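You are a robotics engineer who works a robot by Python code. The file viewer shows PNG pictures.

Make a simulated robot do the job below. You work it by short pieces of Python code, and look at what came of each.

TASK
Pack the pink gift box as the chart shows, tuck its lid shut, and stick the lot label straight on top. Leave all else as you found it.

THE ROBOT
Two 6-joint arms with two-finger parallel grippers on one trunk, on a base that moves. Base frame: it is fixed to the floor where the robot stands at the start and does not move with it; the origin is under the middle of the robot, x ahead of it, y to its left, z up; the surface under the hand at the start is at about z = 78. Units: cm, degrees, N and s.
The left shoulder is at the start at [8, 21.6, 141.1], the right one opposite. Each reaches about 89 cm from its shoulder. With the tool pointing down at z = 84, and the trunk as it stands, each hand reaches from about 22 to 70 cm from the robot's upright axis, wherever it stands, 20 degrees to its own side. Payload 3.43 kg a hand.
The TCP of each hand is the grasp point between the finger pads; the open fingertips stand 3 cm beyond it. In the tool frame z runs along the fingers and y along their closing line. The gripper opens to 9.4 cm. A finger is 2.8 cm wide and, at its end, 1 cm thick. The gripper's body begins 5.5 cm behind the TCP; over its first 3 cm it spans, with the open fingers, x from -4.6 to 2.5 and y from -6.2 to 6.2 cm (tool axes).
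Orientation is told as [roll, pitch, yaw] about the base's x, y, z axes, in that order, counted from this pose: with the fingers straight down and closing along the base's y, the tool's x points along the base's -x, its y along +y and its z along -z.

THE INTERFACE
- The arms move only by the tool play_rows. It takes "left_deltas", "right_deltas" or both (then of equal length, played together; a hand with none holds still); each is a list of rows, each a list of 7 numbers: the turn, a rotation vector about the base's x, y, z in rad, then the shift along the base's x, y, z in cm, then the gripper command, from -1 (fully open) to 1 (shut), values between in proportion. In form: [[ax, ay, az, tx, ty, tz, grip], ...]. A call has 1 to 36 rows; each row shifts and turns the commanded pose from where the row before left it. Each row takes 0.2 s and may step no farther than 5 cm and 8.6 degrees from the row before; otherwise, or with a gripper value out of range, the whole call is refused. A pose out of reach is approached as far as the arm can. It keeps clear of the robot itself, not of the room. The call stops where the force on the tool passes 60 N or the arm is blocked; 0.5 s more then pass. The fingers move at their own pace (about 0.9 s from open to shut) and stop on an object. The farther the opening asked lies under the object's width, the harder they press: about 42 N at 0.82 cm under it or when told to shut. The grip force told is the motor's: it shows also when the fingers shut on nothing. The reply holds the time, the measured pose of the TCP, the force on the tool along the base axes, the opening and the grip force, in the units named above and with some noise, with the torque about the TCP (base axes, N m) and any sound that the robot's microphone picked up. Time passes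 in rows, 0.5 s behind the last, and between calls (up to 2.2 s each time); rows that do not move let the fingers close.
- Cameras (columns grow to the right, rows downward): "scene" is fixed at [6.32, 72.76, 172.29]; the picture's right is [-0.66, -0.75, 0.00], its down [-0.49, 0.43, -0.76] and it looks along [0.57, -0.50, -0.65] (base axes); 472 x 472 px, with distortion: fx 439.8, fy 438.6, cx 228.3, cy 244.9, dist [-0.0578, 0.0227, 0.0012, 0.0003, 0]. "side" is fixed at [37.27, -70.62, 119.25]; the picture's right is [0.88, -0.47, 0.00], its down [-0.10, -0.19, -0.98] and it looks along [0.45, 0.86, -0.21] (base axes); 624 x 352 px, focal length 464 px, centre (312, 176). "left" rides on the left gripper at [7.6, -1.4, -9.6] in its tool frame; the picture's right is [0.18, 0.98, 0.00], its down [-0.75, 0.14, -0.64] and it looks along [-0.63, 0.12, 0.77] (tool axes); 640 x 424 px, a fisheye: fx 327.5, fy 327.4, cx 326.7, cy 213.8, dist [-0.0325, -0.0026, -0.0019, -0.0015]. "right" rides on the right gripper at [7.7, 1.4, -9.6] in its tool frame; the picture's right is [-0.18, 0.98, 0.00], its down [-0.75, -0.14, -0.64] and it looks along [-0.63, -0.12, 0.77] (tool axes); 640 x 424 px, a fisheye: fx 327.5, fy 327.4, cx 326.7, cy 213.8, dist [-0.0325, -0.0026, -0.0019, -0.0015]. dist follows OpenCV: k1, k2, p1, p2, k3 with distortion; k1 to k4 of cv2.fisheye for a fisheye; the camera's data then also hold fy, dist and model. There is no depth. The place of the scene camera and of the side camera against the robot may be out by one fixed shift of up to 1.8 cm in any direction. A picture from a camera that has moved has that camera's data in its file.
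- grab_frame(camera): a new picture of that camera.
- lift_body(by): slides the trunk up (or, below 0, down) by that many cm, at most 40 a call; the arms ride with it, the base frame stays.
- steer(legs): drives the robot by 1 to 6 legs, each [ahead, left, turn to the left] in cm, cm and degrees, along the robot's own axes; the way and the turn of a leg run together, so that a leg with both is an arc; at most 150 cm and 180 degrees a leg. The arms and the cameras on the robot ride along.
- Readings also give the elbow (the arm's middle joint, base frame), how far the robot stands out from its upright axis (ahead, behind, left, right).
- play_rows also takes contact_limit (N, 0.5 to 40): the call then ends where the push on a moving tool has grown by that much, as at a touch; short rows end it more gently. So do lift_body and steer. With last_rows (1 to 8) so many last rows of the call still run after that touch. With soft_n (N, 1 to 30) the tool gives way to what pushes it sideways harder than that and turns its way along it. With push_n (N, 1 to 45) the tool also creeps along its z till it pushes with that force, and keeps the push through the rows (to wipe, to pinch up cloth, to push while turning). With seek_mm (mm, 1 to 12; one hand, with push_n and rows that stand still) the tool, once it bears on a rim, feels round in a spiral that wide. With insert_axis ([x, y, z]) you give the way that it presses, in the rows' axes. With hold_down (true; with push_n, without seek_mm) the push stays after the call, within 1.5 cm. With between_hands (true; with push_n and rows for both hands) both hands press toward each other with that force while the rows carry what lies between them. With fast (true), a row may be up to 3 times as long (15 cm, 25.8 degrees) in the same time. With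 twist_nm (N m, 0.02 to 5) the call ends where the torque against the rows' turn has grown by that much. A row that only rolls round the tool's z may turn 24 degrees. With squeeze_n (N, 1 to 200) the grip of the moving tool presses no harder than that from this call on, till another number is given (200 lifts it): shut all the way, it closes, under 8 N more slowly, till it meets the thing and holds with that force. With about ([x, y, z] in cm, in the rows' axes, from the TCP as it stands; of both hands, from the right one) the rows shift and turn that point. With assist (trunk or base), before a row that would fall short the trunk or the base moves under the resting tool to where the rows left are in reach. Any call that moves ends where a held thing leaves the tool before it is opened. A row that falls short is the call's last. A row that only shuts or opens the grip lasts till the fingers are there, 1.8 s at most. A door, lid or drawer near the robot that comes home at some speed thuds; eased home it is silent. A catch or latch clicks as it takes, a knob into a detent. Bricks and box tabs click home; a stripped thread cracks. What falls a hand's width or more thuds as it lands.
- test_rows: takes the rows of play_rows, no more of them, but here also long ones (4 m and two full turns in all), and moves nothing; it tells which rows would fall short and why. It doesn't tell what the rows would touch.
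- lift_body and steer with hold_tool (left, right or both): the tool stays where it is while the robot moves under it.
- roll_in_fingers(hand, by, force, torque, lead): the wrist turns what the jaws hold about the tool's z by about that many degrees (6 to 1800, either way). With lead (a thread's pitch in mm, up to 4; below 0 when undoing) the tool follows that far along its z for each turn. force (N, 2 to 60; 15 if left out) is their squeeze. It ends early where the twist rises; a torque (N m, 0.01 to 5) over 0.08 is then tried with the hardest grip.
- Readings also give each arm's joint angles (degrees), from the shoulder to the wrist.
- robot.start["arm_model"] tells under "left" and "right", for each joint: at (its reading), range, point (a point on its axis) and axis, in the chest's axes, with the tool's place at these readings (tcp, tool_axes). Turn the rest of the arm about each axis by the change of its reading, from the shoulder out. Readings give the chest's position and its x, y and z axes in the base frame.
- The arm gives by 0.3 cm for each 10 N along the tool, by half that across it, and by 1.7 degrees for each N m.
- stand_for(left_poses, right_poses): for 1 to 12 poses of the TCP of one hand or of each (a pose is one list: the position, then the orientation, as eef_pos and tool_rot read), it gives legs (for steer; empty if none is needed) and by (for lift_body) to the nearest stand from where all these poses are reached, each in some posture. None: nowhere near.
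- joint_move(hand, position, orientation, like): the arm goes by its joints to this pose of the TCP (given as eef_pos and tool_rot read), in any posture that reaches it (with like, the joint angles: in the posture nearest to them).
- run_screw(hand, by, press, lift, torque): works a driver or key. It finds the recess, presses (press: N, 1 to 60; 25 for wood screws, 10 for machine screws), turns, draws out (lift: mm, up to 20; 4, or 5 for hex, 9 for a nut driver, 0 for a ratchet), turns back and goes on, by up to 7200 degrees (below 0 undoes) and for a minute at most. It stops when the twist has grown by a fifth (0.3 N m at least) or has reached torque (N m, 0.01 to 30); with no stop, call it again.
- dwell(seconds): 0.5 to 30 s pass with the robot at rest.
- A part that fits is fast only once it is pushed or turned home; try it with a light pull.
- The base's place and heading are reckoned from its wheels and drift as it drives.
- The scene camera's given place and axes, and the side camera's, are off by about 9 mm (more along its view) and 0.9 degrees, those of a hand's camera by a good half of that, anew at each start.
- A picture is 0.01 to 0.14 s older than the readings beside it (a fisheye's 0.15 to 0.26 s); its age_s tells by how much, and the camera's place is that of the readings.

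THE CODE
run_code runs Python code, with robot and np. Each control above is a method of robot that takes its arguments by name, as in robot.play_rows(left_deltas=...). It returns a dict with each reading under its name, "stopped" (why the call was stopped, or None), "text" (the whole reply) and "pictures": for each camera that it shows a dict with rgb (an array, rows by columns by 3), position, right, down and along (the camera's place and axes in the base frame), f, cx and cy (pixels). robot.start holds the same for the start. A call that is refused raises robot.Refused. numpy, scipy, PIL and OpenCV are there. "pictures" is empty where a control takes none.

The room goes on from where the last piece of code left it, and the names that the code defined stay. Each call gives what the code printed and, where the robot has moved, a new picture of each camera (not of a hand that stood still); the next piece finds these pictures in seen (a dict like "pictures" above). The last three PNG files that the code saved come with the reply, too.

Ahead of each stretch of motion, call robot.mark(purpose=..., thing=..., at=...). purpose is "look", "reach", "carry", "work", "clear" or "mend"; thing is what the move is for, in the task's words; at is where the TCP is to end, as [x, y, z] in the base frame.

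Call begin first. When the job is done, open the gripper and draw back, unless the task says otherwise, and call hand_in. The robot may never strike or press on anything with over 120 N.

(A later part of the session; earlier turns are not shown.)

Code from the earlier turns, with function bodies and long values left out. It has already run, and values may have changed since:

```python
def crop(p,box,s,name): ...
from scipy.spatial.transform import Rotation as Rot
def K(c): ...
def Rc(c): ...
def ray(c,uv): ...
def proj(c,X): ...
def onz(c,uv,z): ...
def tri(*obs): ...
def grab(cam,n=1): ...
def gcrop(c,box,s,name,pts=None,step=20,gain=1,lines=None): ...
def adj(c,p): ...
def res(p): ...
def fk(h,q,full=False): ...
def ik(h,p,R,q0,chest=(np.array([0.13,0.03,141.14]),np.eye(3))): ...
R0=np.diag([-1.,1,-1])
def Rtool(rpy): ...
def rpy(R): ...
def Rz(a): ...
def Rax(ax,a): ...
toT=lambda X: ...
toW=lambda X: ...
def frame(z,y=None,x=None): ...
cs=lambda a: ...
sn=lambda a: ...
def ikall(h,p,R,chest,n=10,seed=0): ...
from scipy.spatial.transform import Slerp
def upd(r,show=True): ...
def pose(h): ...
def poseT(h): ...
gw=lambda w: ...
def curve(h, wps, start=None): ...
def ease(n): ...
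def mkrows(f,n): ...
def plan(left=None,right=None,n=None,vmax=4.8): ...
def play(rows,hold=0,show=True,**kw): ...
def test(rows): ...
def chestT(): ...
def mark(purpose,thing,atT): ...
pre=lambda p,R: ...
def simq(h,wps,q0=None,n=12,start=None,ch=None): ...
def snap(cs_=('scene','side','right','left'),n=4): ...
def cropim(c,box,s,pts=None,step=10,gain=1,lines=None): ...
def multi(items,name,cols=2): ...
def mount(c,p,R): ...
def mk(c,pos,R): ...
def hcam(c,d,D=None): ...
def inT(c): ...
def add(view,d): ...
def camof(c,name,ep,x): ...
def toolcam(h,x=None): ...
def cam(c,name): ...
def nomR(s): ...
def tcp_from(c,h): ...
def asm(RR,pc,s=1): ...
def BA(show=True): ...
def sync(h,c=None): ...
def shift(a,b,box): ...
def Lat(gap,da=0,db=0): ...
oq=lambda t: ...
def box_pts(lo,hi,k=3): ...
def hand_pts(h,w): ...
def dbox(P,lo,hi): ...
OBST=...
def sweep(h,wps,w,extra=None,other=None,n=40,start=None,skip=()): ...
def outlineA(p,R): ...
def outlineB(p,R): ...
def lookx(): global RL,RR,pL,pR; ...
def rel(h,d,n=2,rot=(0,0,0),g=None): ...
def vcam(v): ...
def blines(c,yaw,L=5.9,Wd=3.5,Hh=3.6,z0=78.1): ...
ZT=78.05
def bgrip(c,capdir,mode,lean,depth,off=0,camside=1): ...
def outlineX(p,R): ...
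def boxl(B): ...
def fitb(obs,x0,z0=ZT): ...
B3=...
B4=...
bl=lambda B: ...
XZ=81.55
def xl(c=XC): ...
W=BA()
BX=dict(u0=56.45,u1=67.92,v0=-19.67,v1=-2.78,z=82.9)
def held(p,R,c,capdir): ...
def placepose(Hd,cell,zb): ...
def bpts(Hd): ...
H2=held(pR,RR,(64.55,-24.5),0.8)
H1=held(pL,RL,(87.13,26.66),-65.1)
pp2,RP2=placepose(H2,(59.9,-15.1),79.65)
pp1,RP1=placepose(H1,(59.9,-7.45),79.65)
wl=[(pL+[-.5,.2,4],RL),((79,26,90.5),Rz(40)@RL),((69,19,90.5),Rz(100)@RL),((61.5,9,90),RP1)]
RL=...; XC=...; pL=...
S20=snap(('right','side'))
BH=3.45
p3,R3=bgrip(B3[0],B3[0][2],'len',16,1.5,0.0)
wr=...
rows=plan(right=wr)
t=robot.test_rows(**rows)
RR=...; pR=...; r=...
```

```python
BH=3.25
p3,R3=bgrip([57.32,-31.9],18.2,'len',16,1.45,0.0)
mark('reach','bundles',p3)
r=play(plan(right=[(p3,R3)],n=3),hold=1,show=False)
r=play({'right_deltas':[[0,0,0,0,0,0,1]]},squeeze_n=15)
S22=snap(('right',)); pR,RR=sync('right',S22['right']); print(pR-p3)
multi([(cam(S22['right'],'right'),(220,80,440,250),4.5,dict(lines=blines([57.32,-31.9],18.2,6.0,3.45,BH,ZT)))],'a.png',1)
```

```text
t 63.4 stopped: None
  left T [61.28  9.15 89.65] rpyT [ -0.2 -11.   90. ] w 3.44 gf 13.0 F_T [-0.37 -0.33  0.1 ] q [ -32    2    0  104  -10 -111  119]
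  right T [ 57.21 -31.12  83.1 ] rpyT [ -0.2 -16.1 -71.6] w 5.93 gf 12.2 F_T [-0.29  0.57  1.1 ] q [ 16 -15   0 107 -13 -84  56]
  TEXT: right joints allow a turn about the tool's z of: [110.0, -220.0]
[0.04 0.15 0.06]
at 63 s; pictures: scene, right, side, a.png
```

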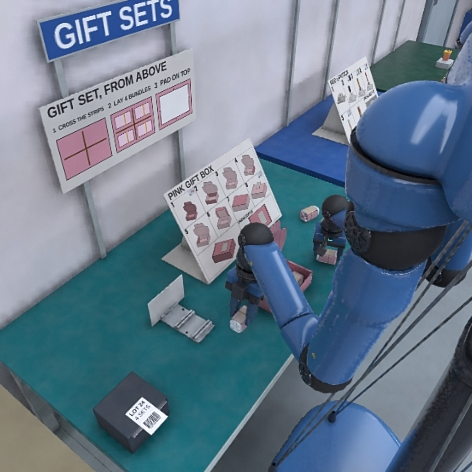

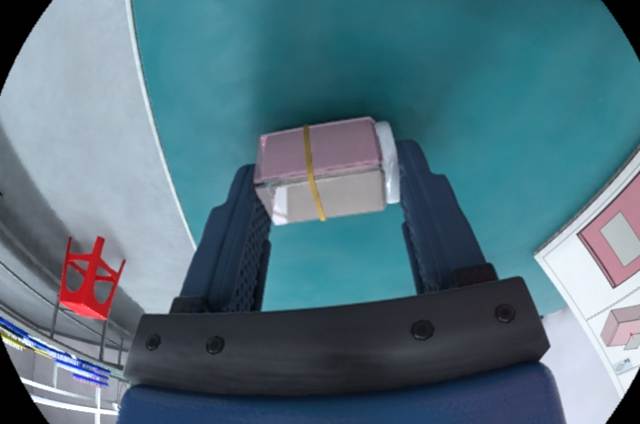

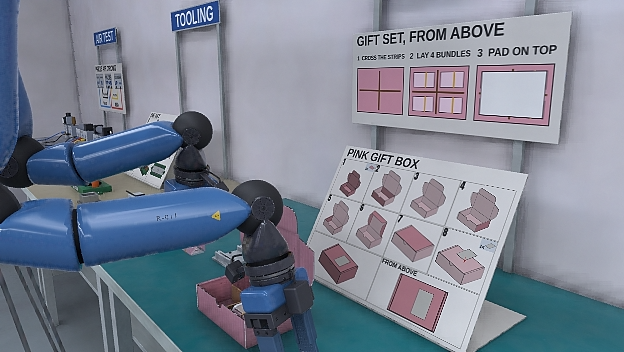

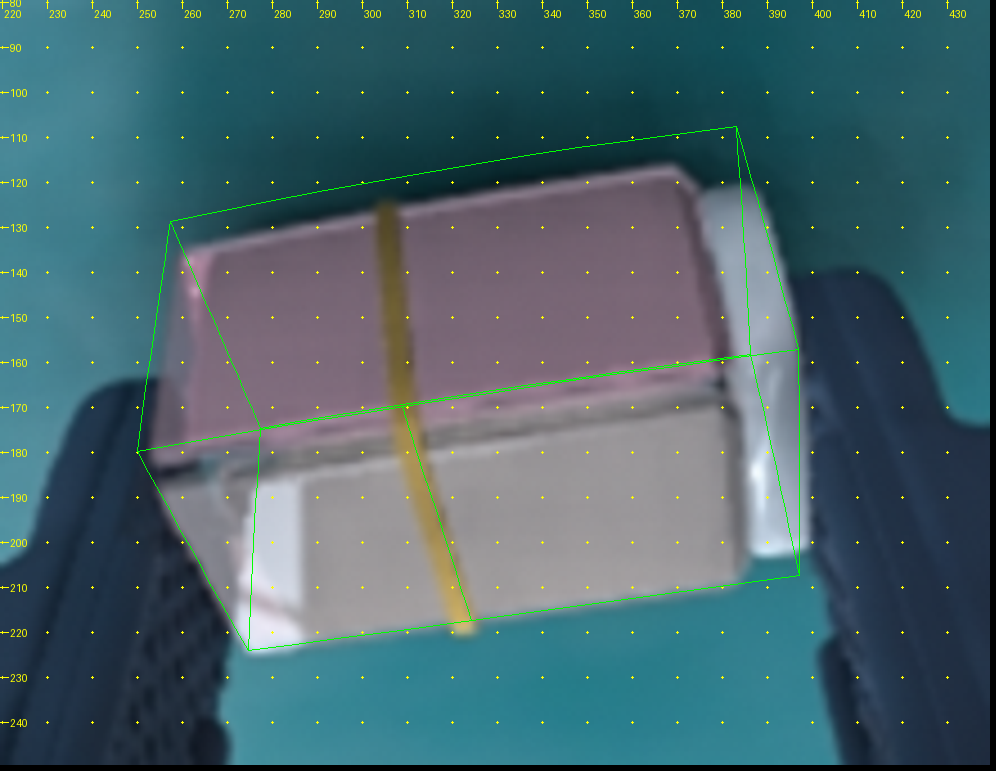

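```python
H3=held(pR,RR,np.array([57.32,-31.9])+0.12*np.array([.31,-.95]),18.3)
low=lambda R:2.9*-R[2,2]+1.35*abs(R[2,0])
pp3,RP3=placepose(H3,(65.05,-14.75),79.6); pp3[2]=81.75+low(RP3); print(pp3,pp3+RP3@H3[0])
wr=[(pR+[0,.2,3.3],RR),((58.5,-26,89),Rz(25)@RR),((61.5,-17.5,89.5),Rz(65)@RR),(pp3+[-.3,0,3.6],RP3)]
sweep('right',wr,5.9,bpts(H3),other=pL+hand_pts('left',3.5)@RL.T); sweep('right',[(pp3,RP3)],6.5,start=(pp3+[0,0,3],RP3))
rows=plan(right=wr); t=robot.test_rows(**rows); print(t['text'],len(rows['right_deltas']))
if 'short' not in t['text']:
    mark('carry','bundles',pp3)
    r=play(rows,hold=1)
    S23=snap(('right','side')); pR,RR=sync('right',S23['right']); print(pR-pp3)
    gcrop(cam(S23['right'],'right'),(180,30,600,300),3.1,'a.png',lines=boxl(BX)+xl(XC))
    gcrop(cam(S23['side'],'side'),(190,210,340,352),7,'b.png',step=10)
```

```text
[ 64.08 -14.74  84.91] [ 65.05 -14.75  79.9 ]
right {'lid': (1.1, 1.0), 'tuck': (1.0, 1.0), 'box': (0.6, 1.0), 'pad': (24.4, 1.0), 'disp': (46.0, 1.0), 'rack': (21.9, 1.0), 'table': (0.0, 0.0), 'other': (5.3, 1.0)}
right {'lid': (0.7, 0.33), 'tuck': (0.7, 0.0), 'box': (0.0, 0.58), 'pad': (24.0, 1.0), 'disp': (45.6, 1.0), 'rack': (20.7, 1.0), 'table': (3.5, 1.0)}
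every row is in reach 13
t 66.6 stopped: None
  left T [61.28  9.15 89.65] rpyT [ -0.2 -11.   90. ] w 3.44 gf 12.2 F_T [ 0.39 -0.08  0.6 ] q [ -32    2    0  104  -10 -111  119]
  right T [ 63.8  -14.79  88.46] rpyT [ -0.2 -15.7   0.1] w 5.93 gf 12.8 F_T [-0.33 -0.14  0.6 ] q [ -8 -12   0 114  -2 -87   8]
  TEXT: right joints allow a turn about the tool's z of: [160.0, -180.0]
[-0.39 -0.09  3.62]
at 67 s; pictures: scene, right, side, a.png, b.png
```

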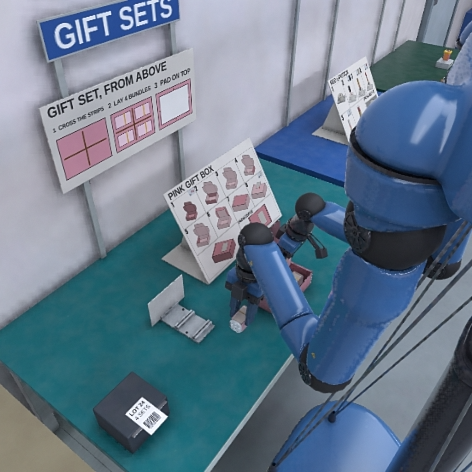

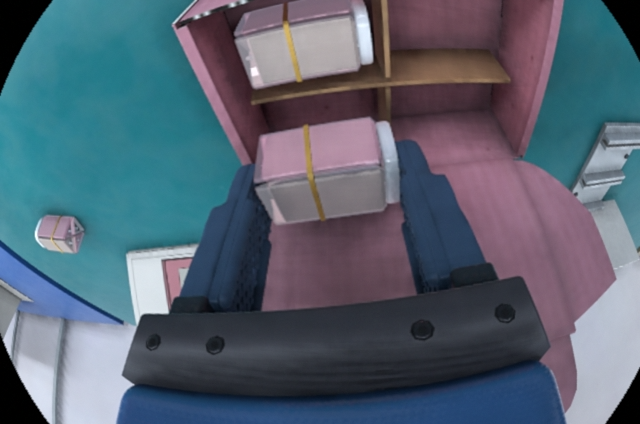

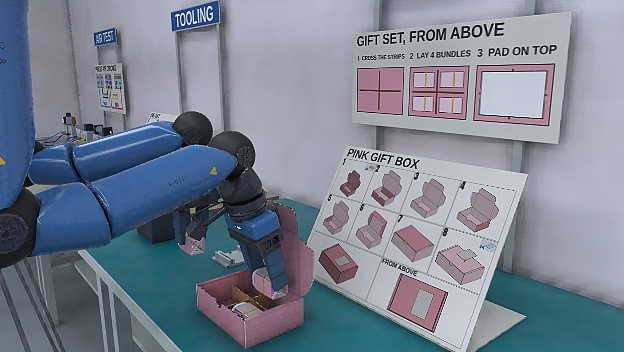

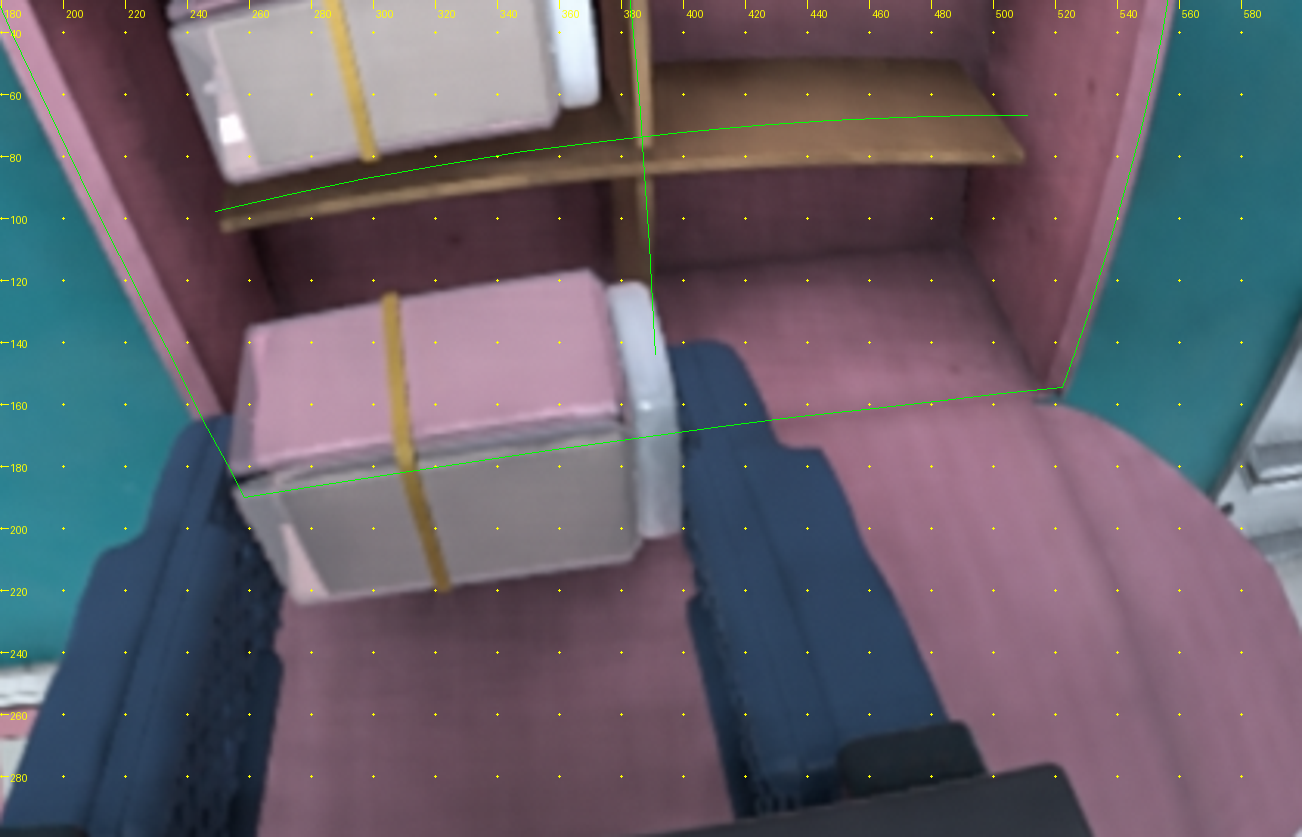

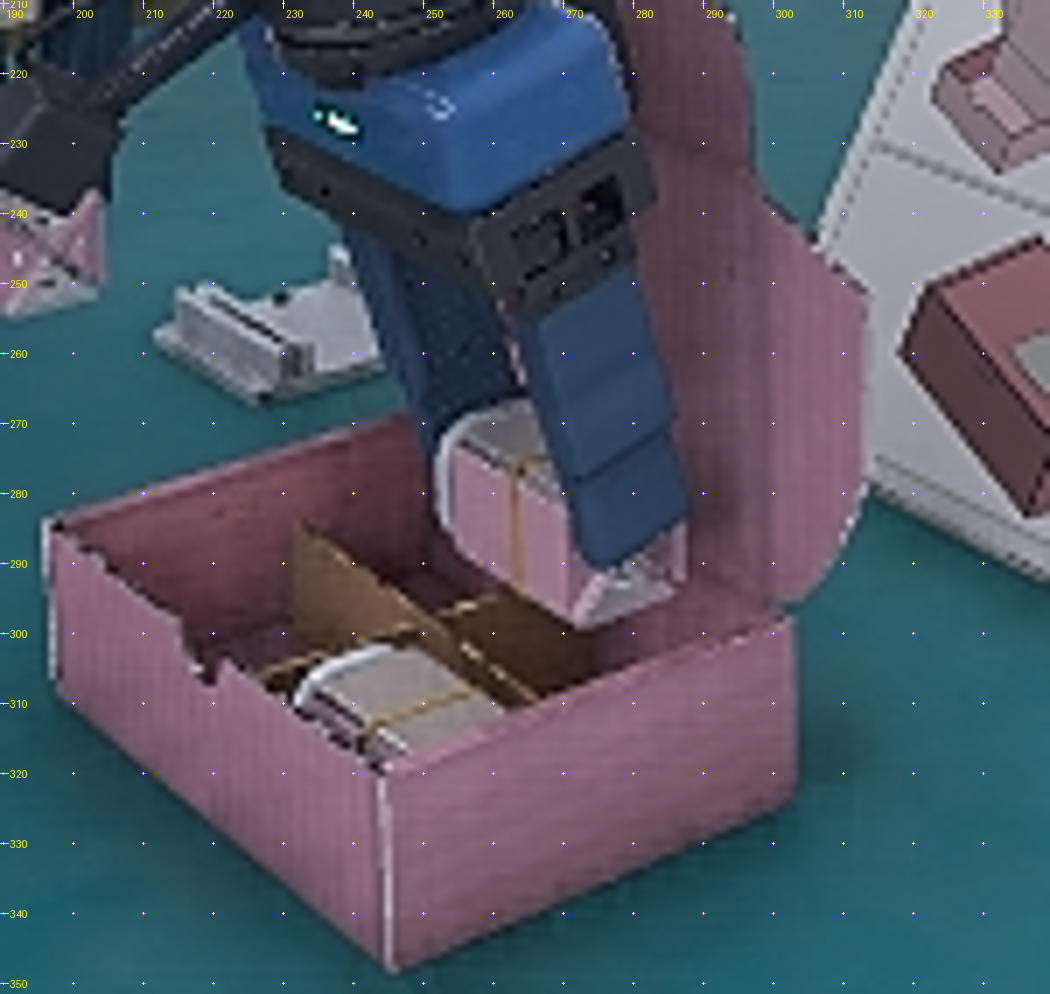

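```python
c=cam(S23['right'],'right'); print(onz(c,[(387.5,83),(252,102.5),(509,80),(386,30)],XZ))
pp3[0]+=.1
mark('carry','bundles',pp3)
r=play(plan(right=[(pp3+[0,0,2.4],RP3),(pp3,RP3)],n=6),contact_limit=3)
pR,RR=sync('right'); print(pR-pp3)
if not r['stopped'] and np.abs(pR-pp3).max()<.3:
    mark('clear','bundles',pp3+[0,0,4])
    r=play({'right_deltas':[[0,0,0,0,0,0,gw(6.4)]]})
S24=snap(('right','side'))
gcrop(cam(S24['right'],'right'),(180,30,600,300),3.1,'a.png',lines=boxl(BX)+xl(XC))
```

```text
[[ 62.74 -11.34  81.55]
 [ 62.49 -18.33  81.55]
 [ 63.05  -4.3   81.55]
 [ 59.71 -11.2   81.55]]
t 68.5 stopped: None
  left T [61.29  9.15 89.65] rpyT [ -0.2 -11.   90. ] w 3.44 gf 12.1 F_T [-0.43 -1.14  0.  ] q [ -32    2    0  104  -10 -111  119]
  right T [ 64.21 -14.64  84.9 ] rpyT [ -0.1 -15.8  -0. ] w 5.93 gf 12.5 F_T [0.41 0.02 0.3 ] q [ -8 -11   0 108  -2 -81   8]
  TEXT: right joints allow a turn about the tool's z of: [160.0, -180.0]
[ 0.07 -0.02  0.12]
t 69.0 stopped: None
  left T [61.29  9.15 89.65] rpyT [ -0.2 -11.   90. ] w 3.44 gf 12.3 F_T [-0.12 -0.08  0.7 ] q [ -32    2    0  104  -10 -111  119]
  right T [ 64.18 -14.67  84.85] rpyT [ -0.1 -15.8  -0. ] w 6.44 gf 0.1 F_T [-1.02 -0.51 -0.2 ] q [ -8 -11   0 107  -2 -80   8]
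  TEXT: right joints allow a turn about the tool's z of: [160.0, -180.0]
at 69 s; pictures: scene, right, side, a.png
```

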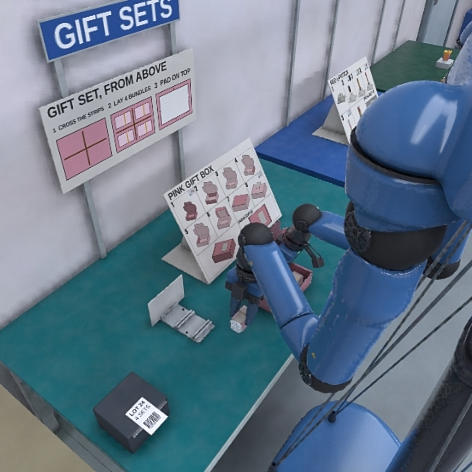

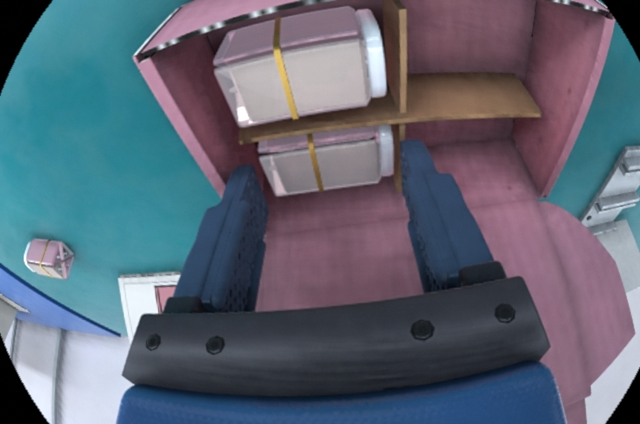

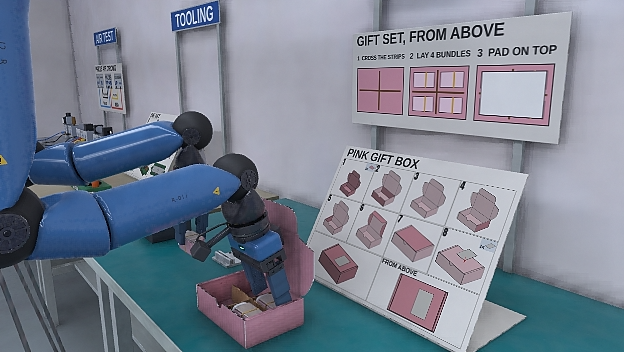

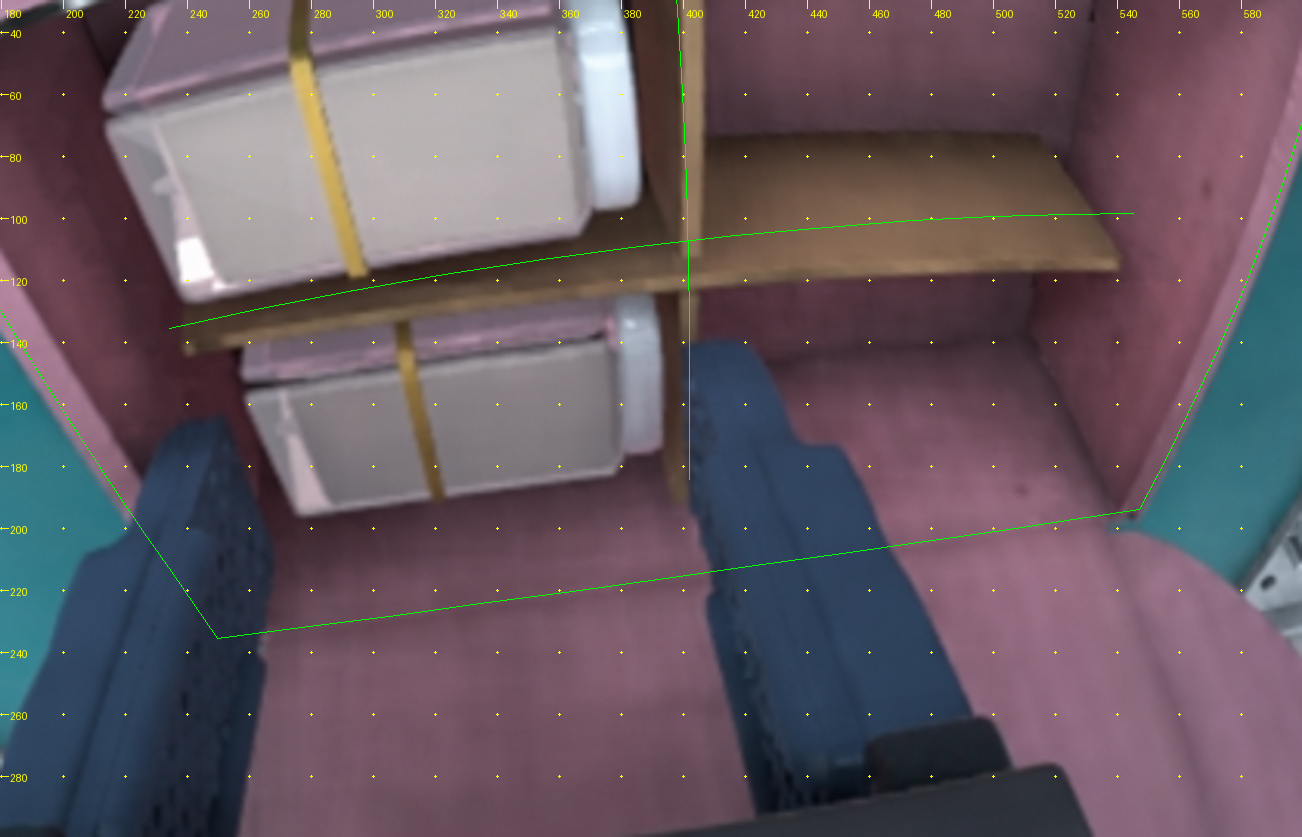

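```python
pR,RR=sync('right'); pL,RL=sync('left')
p4,R4=bgrip(B4[0],B4[0][2],'len',16,1.45,0.0); print(p4,ikall('right',p4,R4,chestT(),8))
pp1,RP1=placepose(H1,(59.8,-7.4),79.65); pp1[2]=81.8+low(RP1)
wr=[(pR+[-.5,0,3.3],RR),((60.5,-24,89.5),Rz(-20)@RR),((63,-36,89.5),Rz(-90)@RR,gw(7.4)),((70,-46,88.5),Rz(45)@R4),(p4-3.3*R4[:,2],R4,gw(7.8))]
wl=[(pL+[0,-.2,0],RL),((60.3,0,89.7),RP1),(pp1+[0,0,3.8],RP1)]
sweep('right',wr,6.5,skip=('box',)); sweep('left',wl,3.5,bpts(H1))
rows=plan(right=wr); n=len(rows['right_deltas']); k=11
lrows=plan(left=wl,n=n-k)['left_deltas']; rows['left_deltas']=[[0,0,0,0,0,0,1]]*k+lrows
t=robot.test_rows(**rows); print(t['text'],n); simq('right',wr,n=6)
```

```text
[ 72.74 -48.43  83.06] []
right {'lid': (0.6, 0.0), 'tuck': (1.0, 0.03), 'pad': (23.9, 0.0), 'disp': (45.6, 0.0), 'rack': (20.7, 0.0), 'table': (3.6, 0.0)}
left {'lid': (1.7, 0.35), 'tuck': (1.9, 0.53), 'box': (0.7, 1.0), 'pad': (17.8, 0.1), 'disp': (23.6, 0.0), 'rack': (8.0, 0.0), 'table': (5.5, 1.0)}
every row is in reach 30
r [ 64.2 -14.8  85. ] [ -8. -11.   0. 108.  -2. -81.   8.] 
r [ 60.6 -26.1  89.5] [ 11. -15.   0. 119.  -5. -89.  17.] 
r [ 61.6 -32.1  89.5] [ 16.  -8.   0. 113. -12. -94.  44.] 
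r [ 63.5 -37.2  89.5] [  21.    1.    0.  103.  -16. -100.   73.] 
r [ 67.3 -43.1  89. ] [  26.   16.    0.   83.  -16. -103.  102.] 
r [ 71.  -46.9  88.1] [  30.   31.    0.   59.  -11. -101.  134.] 
r [ 73.6 -48.7  86.2] [ 33.  48.   0.  24.  -4. -87. 167.]
at 69 s; pictures: scene, side
```

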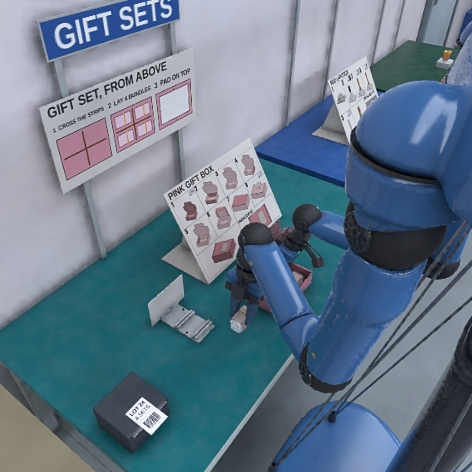

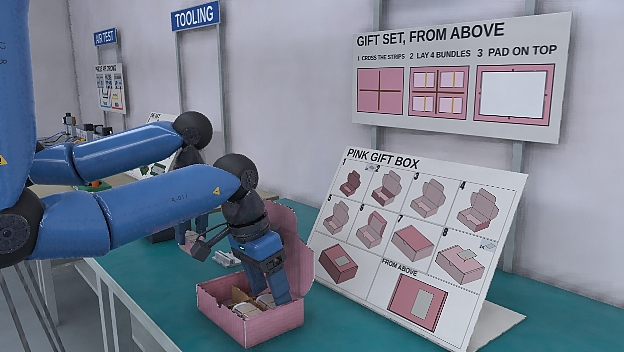

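```python
scT=vcam('scene'); cr=onz(scT,(281.5,215),78.2); print('chart corner',cr)
OBST['chart']=((80.5,cr[1]-.5,78),(95,-1,90))
p4,R4=bgrip(B4[0],B4[0][2],'len',11,1.35,0.0); print(p4,ik('right',p4,R4,[33,45,0,30,-4,-80,165],chestT()))
wr=[(pR+[-.5,0,3.3],RR),((60.5,-24,89.5),Rz(-20)@RR),((62.5,-37,89.5),Rz(-90)@RR,gw(7.4)),((69,-46.5,88.5),Rz(45)@R4),(p4-3.3*R4[:,2],R4,gw(7.8))]
sweep('right',wr,6.5,skip=('box',))
rows=plan(right=wr); n=len(rows['right_deltas']); k=12
rows['left_deltas']=[[0,0,0,0,0,0,1]]*k+plan(left=wl,n=n-k)['left_deltas']
t=robot.test_rows(**rows); print(t['text'],n)
if 'short' not in t['text']:
    mark('reach','bundles',p4)
    r=play(rows,hold=1)
    S25=snap(); pR,RR=sync('right',S25['right']); pL,RL=sync('left',S25['left']); print(pR-p4,pL-pp1)
    gcrop(cam(S25['right'],'right'),(220,60,440,230),4.5,'a.png',lines=blines(B4[0],B4[0][2],5.95,3.45,BH,ZT),step=10)
    gcrop(cam(S25['left'],'left'),(160,0,560,300),3.2,'b.png',lines=boxl(BX)+[[(62.49,-18.33,XZ),(63.05,-4.3,XZ)],[(57.8,-11.15,XZ),(67.7,-11.55,XZ)]])
```

```text
chart corner [ 80.71 -43.6   78.2 ]
[ 72.54 -48.36  83.1 ] (array([ 33.88,  39.65,   0.  ,  34.22,  -2.72, -84.54, 166.2 ]), 4.6746326111636946e-14)
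right {'lid': (0.6, 0.0), 'tuck': (1.0, 0.03), 'pad': (23.9, 0.0), 'disp': (45.6, 0.0), 'rack': (20.7, 0.0), 'table': (3.6, 0.0), 'chart': (2.6, 1.0)}
every row is in reach 30
t 75.5 stopped: None
  left T [60.1  -7.85 88.7 ] rpyT [ -0.2 -11.   90. ] w 3.44 gf 12.8 F_T [-0.53  0.41  0.2 ] q [ -51   18    0   80   -7 -107  139]
  right T [ 73.14 -48.4   86.14] rpyT [  0.3 -11.4 160.2] w 7.85 gf 0.1 F_T [0.59 0.39 0.2 ] q [ 34  39   0  42  -3 -92 166]
  TEXT: left joints allow a turn about the tool's z of: [310.0, -30.0] | right joints allow a turn about the tool's z of: [0.0, -330.0]
[ 0.6  -0.28  3.1 ] [ 0.25 -0.03  3.77]
at 75 s; pictures: scene, right, left, side, a.png, b.png
```

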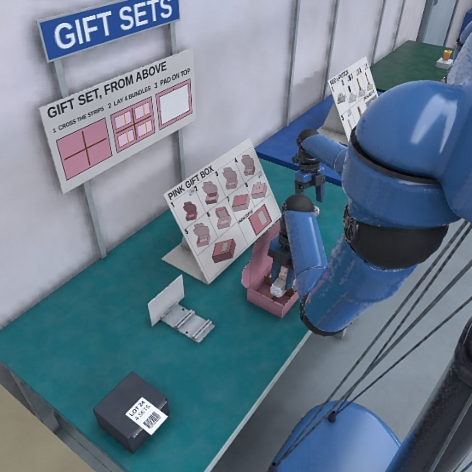

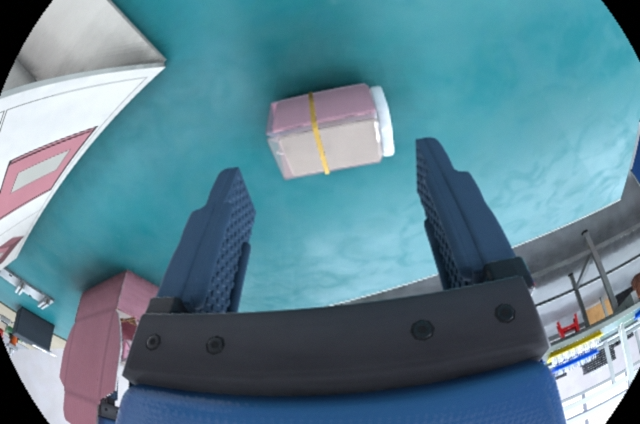

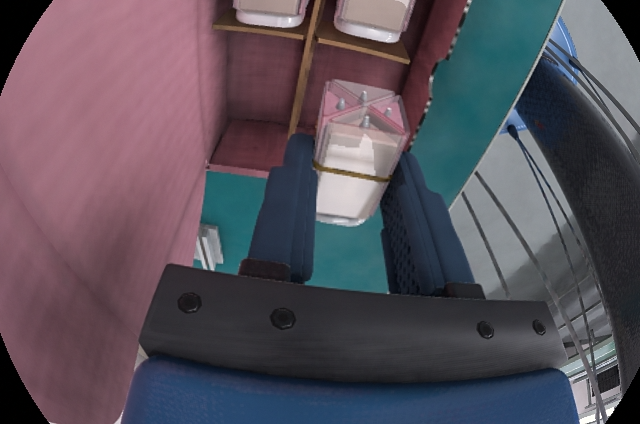

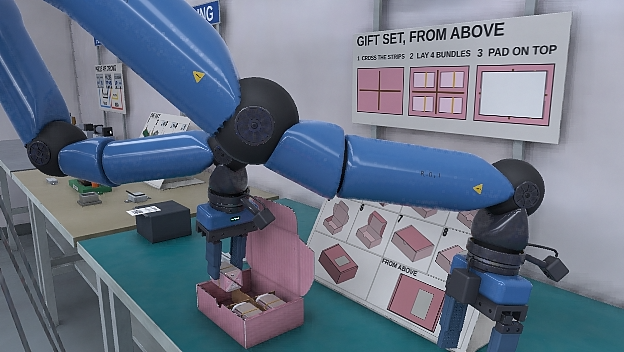

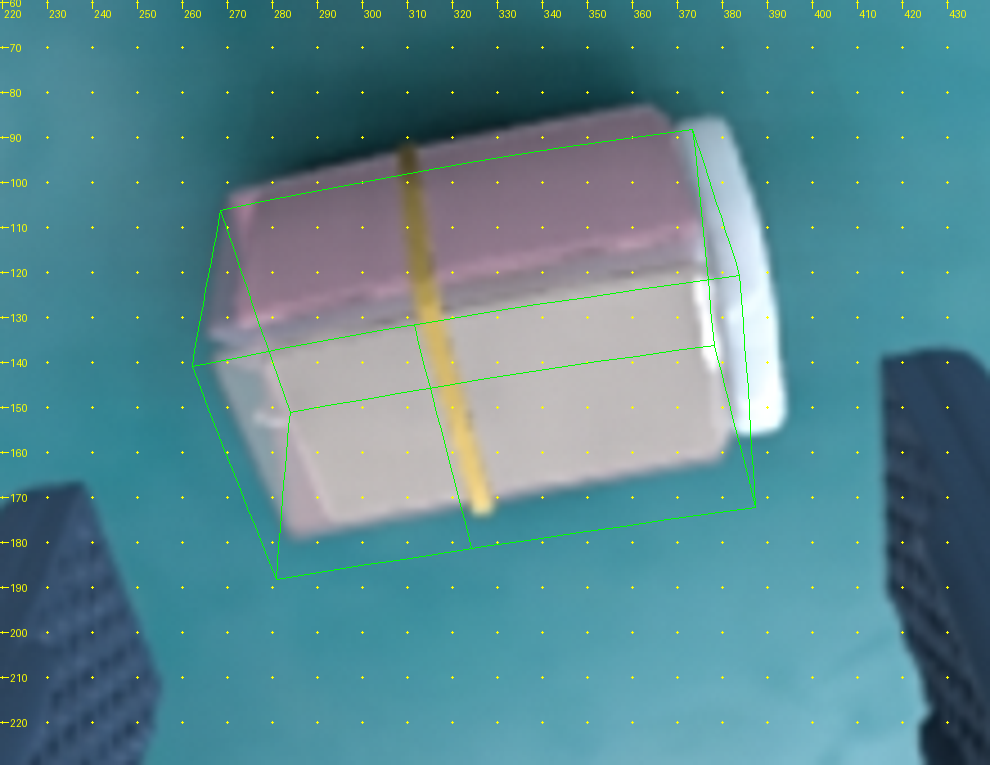

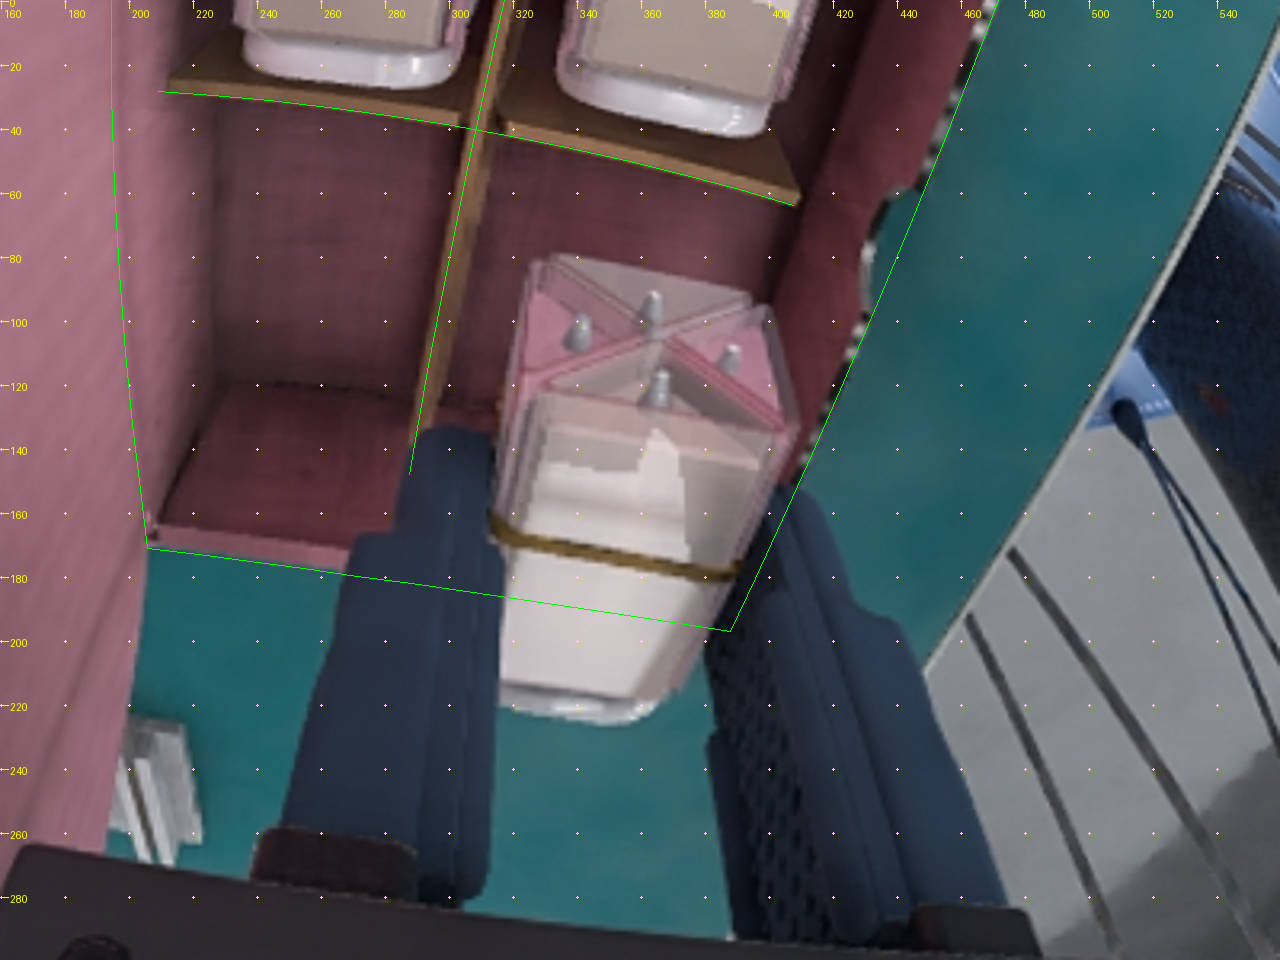

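```python
r25=cam(S25['right'],'right')
B4=fitb([(r25,{'bt+':(315.5,125),'bt-':(326.5,173),'bb+':(309.7,92),'eb+':(270.5,101.5),'et-':(284,179),'cb+':(365,82.5)})],B4[0]); print(B4)
c4=B4[0][:2]+.07*np.array([cs(B4[0][2]),sn(B4[0][2])])
p4,R4=bgrip(c4,B4[0][2],'len',11,1.35,0.0)
mark('carry','bundles',pp1)
r=play(plan(left=[(pp1+[0,0,2.5],RP1),(pp1,RP1)],right=[(p4,R4)],n=6),contact_limit=3)
pL,RL=sync('left'); pR,RR=sync('right'); print(pL-pp1,pR-p4)
if not r['stopped'] and np.abs(pL-pp1).max()<.35 and np.abs(pR-p4).max()<.35:
    mark('reach','bundles',p4)
    r=play({'left_deltas':[[0,0,0,0,0,0,gw(4.0)]],'right_deltas':[[0,0,0,0,0,0,1]]},squeeze_n=15)
S26=snap(); pL,RL=sync('left',S26['left']); pR,RR=sync('right',S26['right'])
gcrop(cam(S26['right'],'right'),(220,80,440,250),4.5,'a.png',lines=blines(c4,B4[0][2],5.95,3.45,BH,ZT),step=10)
```

```text
(array([  72.4 ,  -48.54, -108.62]), np.float64(1.275141509599332))
t 77.6 stopped: None
  left T [59.84 -7.88 85.04] rpyT [ -0.2 -11.   90.5] w 3.44 gf 12.3 F_T [ 0.14 -0.33 -0.3 ] q [ -51   18    0   74   -7 -100  141]
  right T [ 72.94 -48.73  83.06] rpyT [ -0.3 -11.1 161.4] w 7.85 gf 0.1 F_T [0.31 0.04 0.7 ] q [ 34  42   0  29  -3 -82 165]
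  TEXT: left joints allow a turn about the tool's z of: [310.0, -30.0] | right joints allow a turn about the tool's z of: [0.0, -330.0]
[ 0.12 -0.    0.18] [-0.04  0.07  0.01]
t 79.8 stopped: None
  left T [59.89 -7.76 85.07] rpyT [ -0.2 -11.   90.5] w 4.04 gf 0.0 F_T [-0.79 -0.35  0.1 ] q [ -51   18    0   74   -7 -100  141]
  right T [ 72.89 -48.54  82.98] rpyT [  0.  -10.9 161.3] w 5.93 gf 12.4 F_T [-1.02 -1.02  0.7 ] q [ 34  42   0  30  -3 -82 165]
  TEXT: left joints allow a turn about the tool's z of: [310.0, -30.0] | right joints allow a turn about the tool's z of: [0.0, -330.0]
at 80 s; pictures: scene, right, left, side, a.png
```

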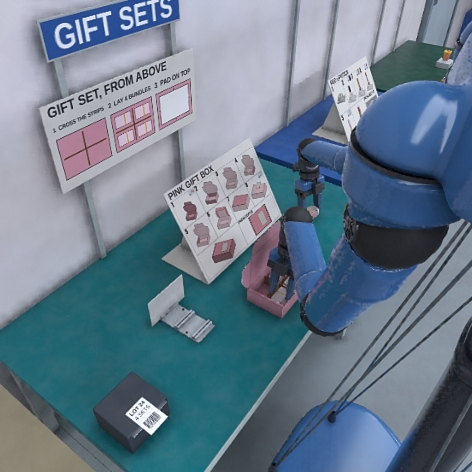

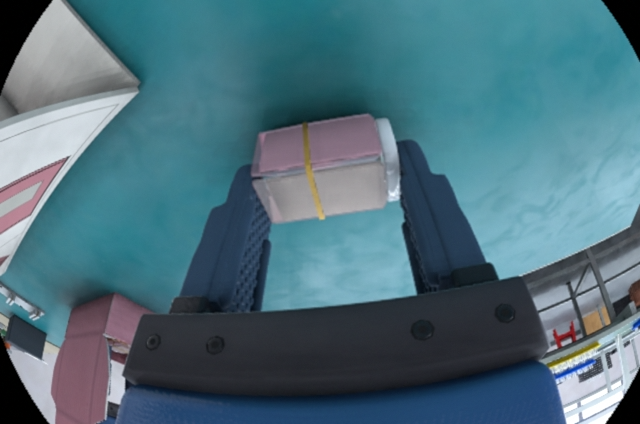

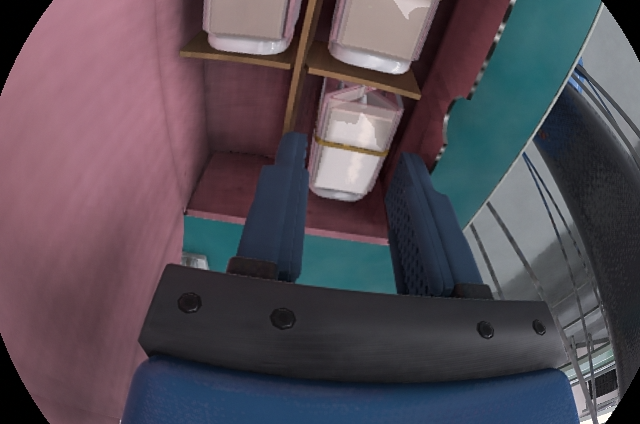

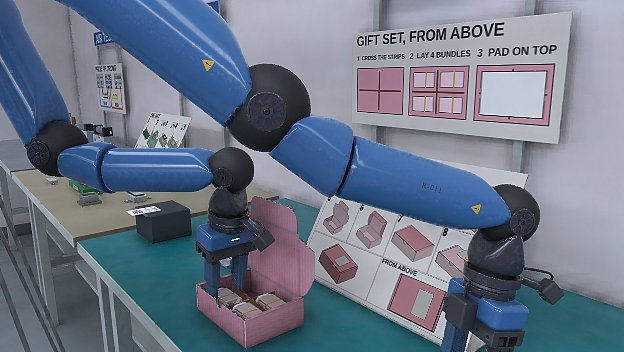

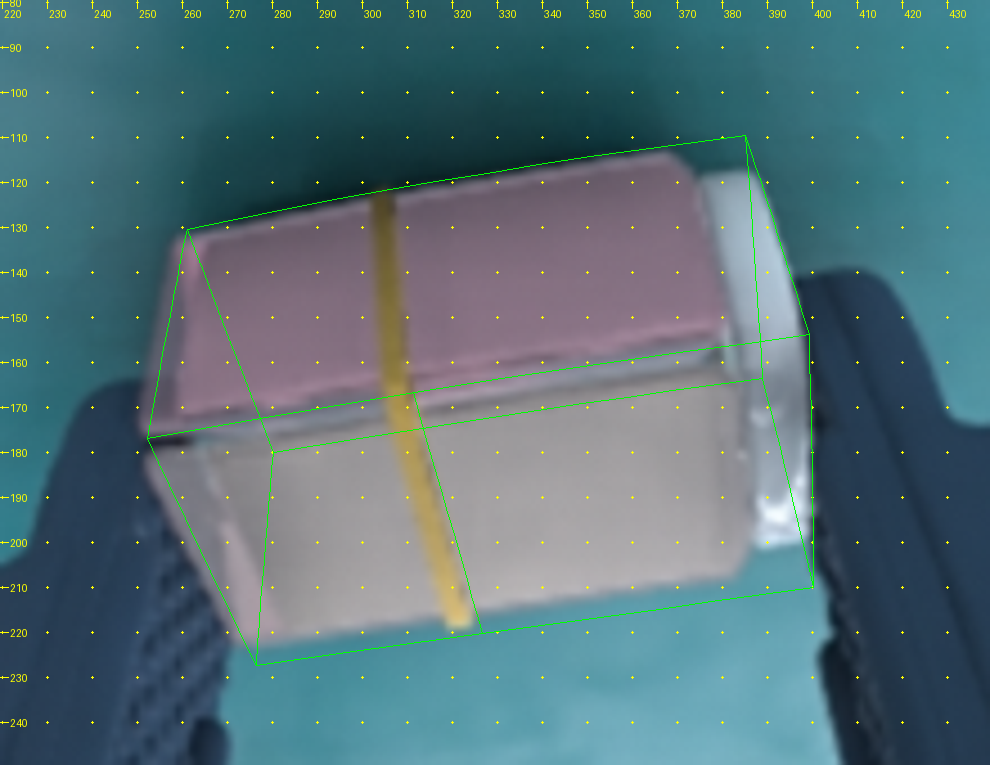

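```python
H4=held(pR,RR,c4+[.05,0],B4[0][2])
RP4=Rax((0,1,0),-15)@R0
pp4=np.r_[65.3,-7.95,79.8]-RP4@H4[0]; pp4[2]=81.75+low(RP4); print(pp4,RP4[:,2])
RPd=frame((0,0,-1),x=(0,-1,0)); pPd=np.array([82.95,13.7,88.95])
wl=[(pL+[0,.1,3.6],RL),((62,2,91),RL,gw(3.5)),((73,11.5,94),RPd),(pPd+[0,0,4.3],RPd,gw(3))]
wr=[(pR+[-.2,0,3.3],RR),((68,-45.5,89),Rz(45)@RR),((62,-35,89.5),Rz(115)@RR),((60,-21,89.5),Rz(-12)@RP4),((62.5,-10.5,89.3),RP4),(pp4+[-.3,0,3.6],RP4)]
sweep('left',wl,4,skip=('box',)); sweep('right',wr,5.9,bpts(H4))
rows=plan(right=wr); n=len(rows['right_deltas']); lr=plan(left=wl,n=16)['left_deltas']; rows['left_deltas']=lr+[[0,0,0,0,0,0,lr[-1][6]]]*(n-16)
t=robot.test_rows(**rows); print(t['text'],n)
qq=simq('left',wl,n=4)
for th in(45,38):
    Rp=Rax((0,1,0),-(90-th))@RPd; pe=np.array([67.1,-11.2,81.8]); print(th,pe-10.4*Rp[:,2],ik('left',pe-10.4*Rp[:,2],Rp,[-60,10,0,80,-40,-70,140],chestT()))
```

```text
[64.45 -7.95 84.9 ] [ 0.26  0.   -0.97]
left {'lid': (1.6, 0.4), 'tuck': (0.7, 0.43), 'pad': (2.8, 0.98), 'disp': (22.1, 0.93), 'rack': (9.9, 0.5), 'table': (3.9, 0.0), 'chart': (12.1, 0.78)}
right {'lid': (0.9, 1.0), 'tuck': (0.6, 1.0), 'box': (0.6, 1.0), 'pad': (19.9, 1.0), 'disp': (39.4, 1.0), 'rack': (15.6, 1.0), 'table': (0.0, 0.0), 'chart': (2.2, 0.0)}
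every row is in reach 32
l [59.8 -7.9 85.2] [ -51.   18.    0.   74.   -7. -101.  141.] 
l [60.7 -2.6 90.3] [ -46.   13.    0.   91.   -8. -111.  134.] 
l [65.1  6.3 92.4] [ -31.    9.    0.  100.   -6. -113.  119.] 
l [73.4 11.6 94. ] [ -17.   16.    0.   93.    0. -110.  107.] 
l [83.  13.7 93.2] [ -11.   31.    0.   69.    0. -100.  102.] 
45 [ 59.75 -11.2   89.15] (array([-67.22,   4.96,   0.  ,  88.8 , -42.06, -77.05, 161.03]), 1.324383672898551e-09)
38 [ 58.9 -11.2  88.2] (array([-70.72,   3.95,   0.  ,  84.93, -50.64, -74.39, 168.9 ]), 4.8555025382141154e-11)
at 80 s; pictures: scene, side
```

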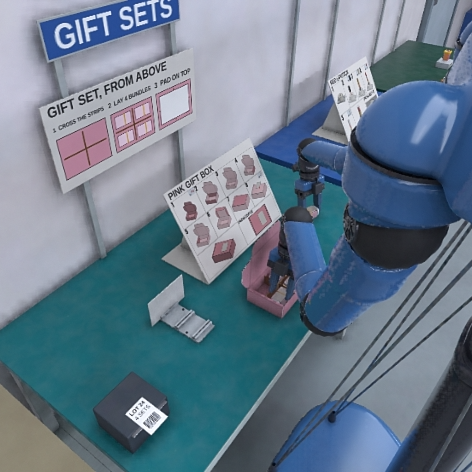

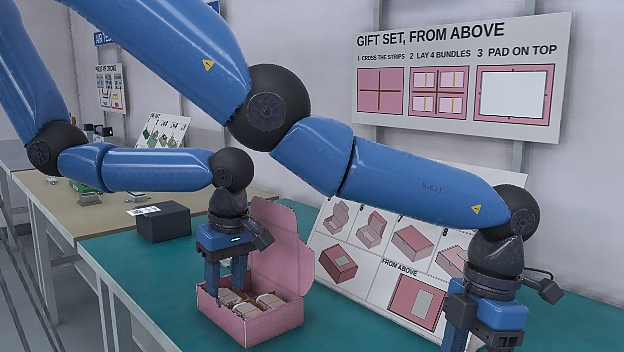

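```python
wl=[(pL+[0,.1,3.6],RL),((60.3,2,90),RL,gw(3.5)),((66,11.5,92),RPd),((76,13.5,93.5),RPd),(pPd+[0,0,4.3],RPd,gw(3))]
sweep('left',wl,4,skip=('box',))
lr=plan(left=wl,n=17)['left_deltas']; rows['left_deltas']=lr+[[0,0,0,0,0,0,lr[-1][6]]]*(n-17)
t=robot.test_rows(**rows); print(t['text'],n)
if 'short' not in t['text']:
    mark('carry','bundles',pp4)
    r=play(rows,hold=1)
    S27=snap(); pR,RR=sync('right',S27['right']); pL,RL=sync('left',S27['left']); print(pR-pp4,pL-pPd)
    XL=[[(62.49,-18.33,XZ),(63.05,-4.3,XZ)],[(57.8,-11.15,XZ),(67.7,-11.55,XZ)]]
    gcrop(cam(S27['right'],'right'),(60,0,480,300),3.1,'a.png',lines=boxl(BX)+XL)
    gcrop(cam(S27['left'],'left'),(260,20,460,300),4,'b.png',pts=[W[k] for k in('pTL','pTR','pBL','pBR')],step=10)
```

```text
left {'lid': (2.1, 0.33), 'tuck': (2.1, 0.28), 'pad': (2.7, 0.95), 'disp': (21.7, 0.88), 'rack': (8.8, 0.53), 'table': (3.9, 0.0), 'chart': (12.9, 1.0)}
every row is in reach 32
t 86.6 stopped: None
  left T [82.8  13.76 93.27] rpyT [-0.2  0.  89.9] w 3.05 gf 0.0 F_T [ 0.25 -0.26 -0.3 ] q [ -11   31    0   69    0 -100  102]
  right T [64.07 -8.1  88.45] rpyT [ -0.3 -14.9  -0.1] w 5.93 gf 12.6 F_T [-0.33 -0.14 -0.3 ] q [-21  -8   0 111  -6 -89  20]
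  TEXT: left joints allow a turn about the tool's z of: [270.0, -70.0] | right joints allow a turn about the tool's z of: [150.0, -190.0]
[-0.41  0.03  3.48] [-0.13 -0.    4.42]
at 87 s; pictures: scene, right, left, side, a.png, b.png
```

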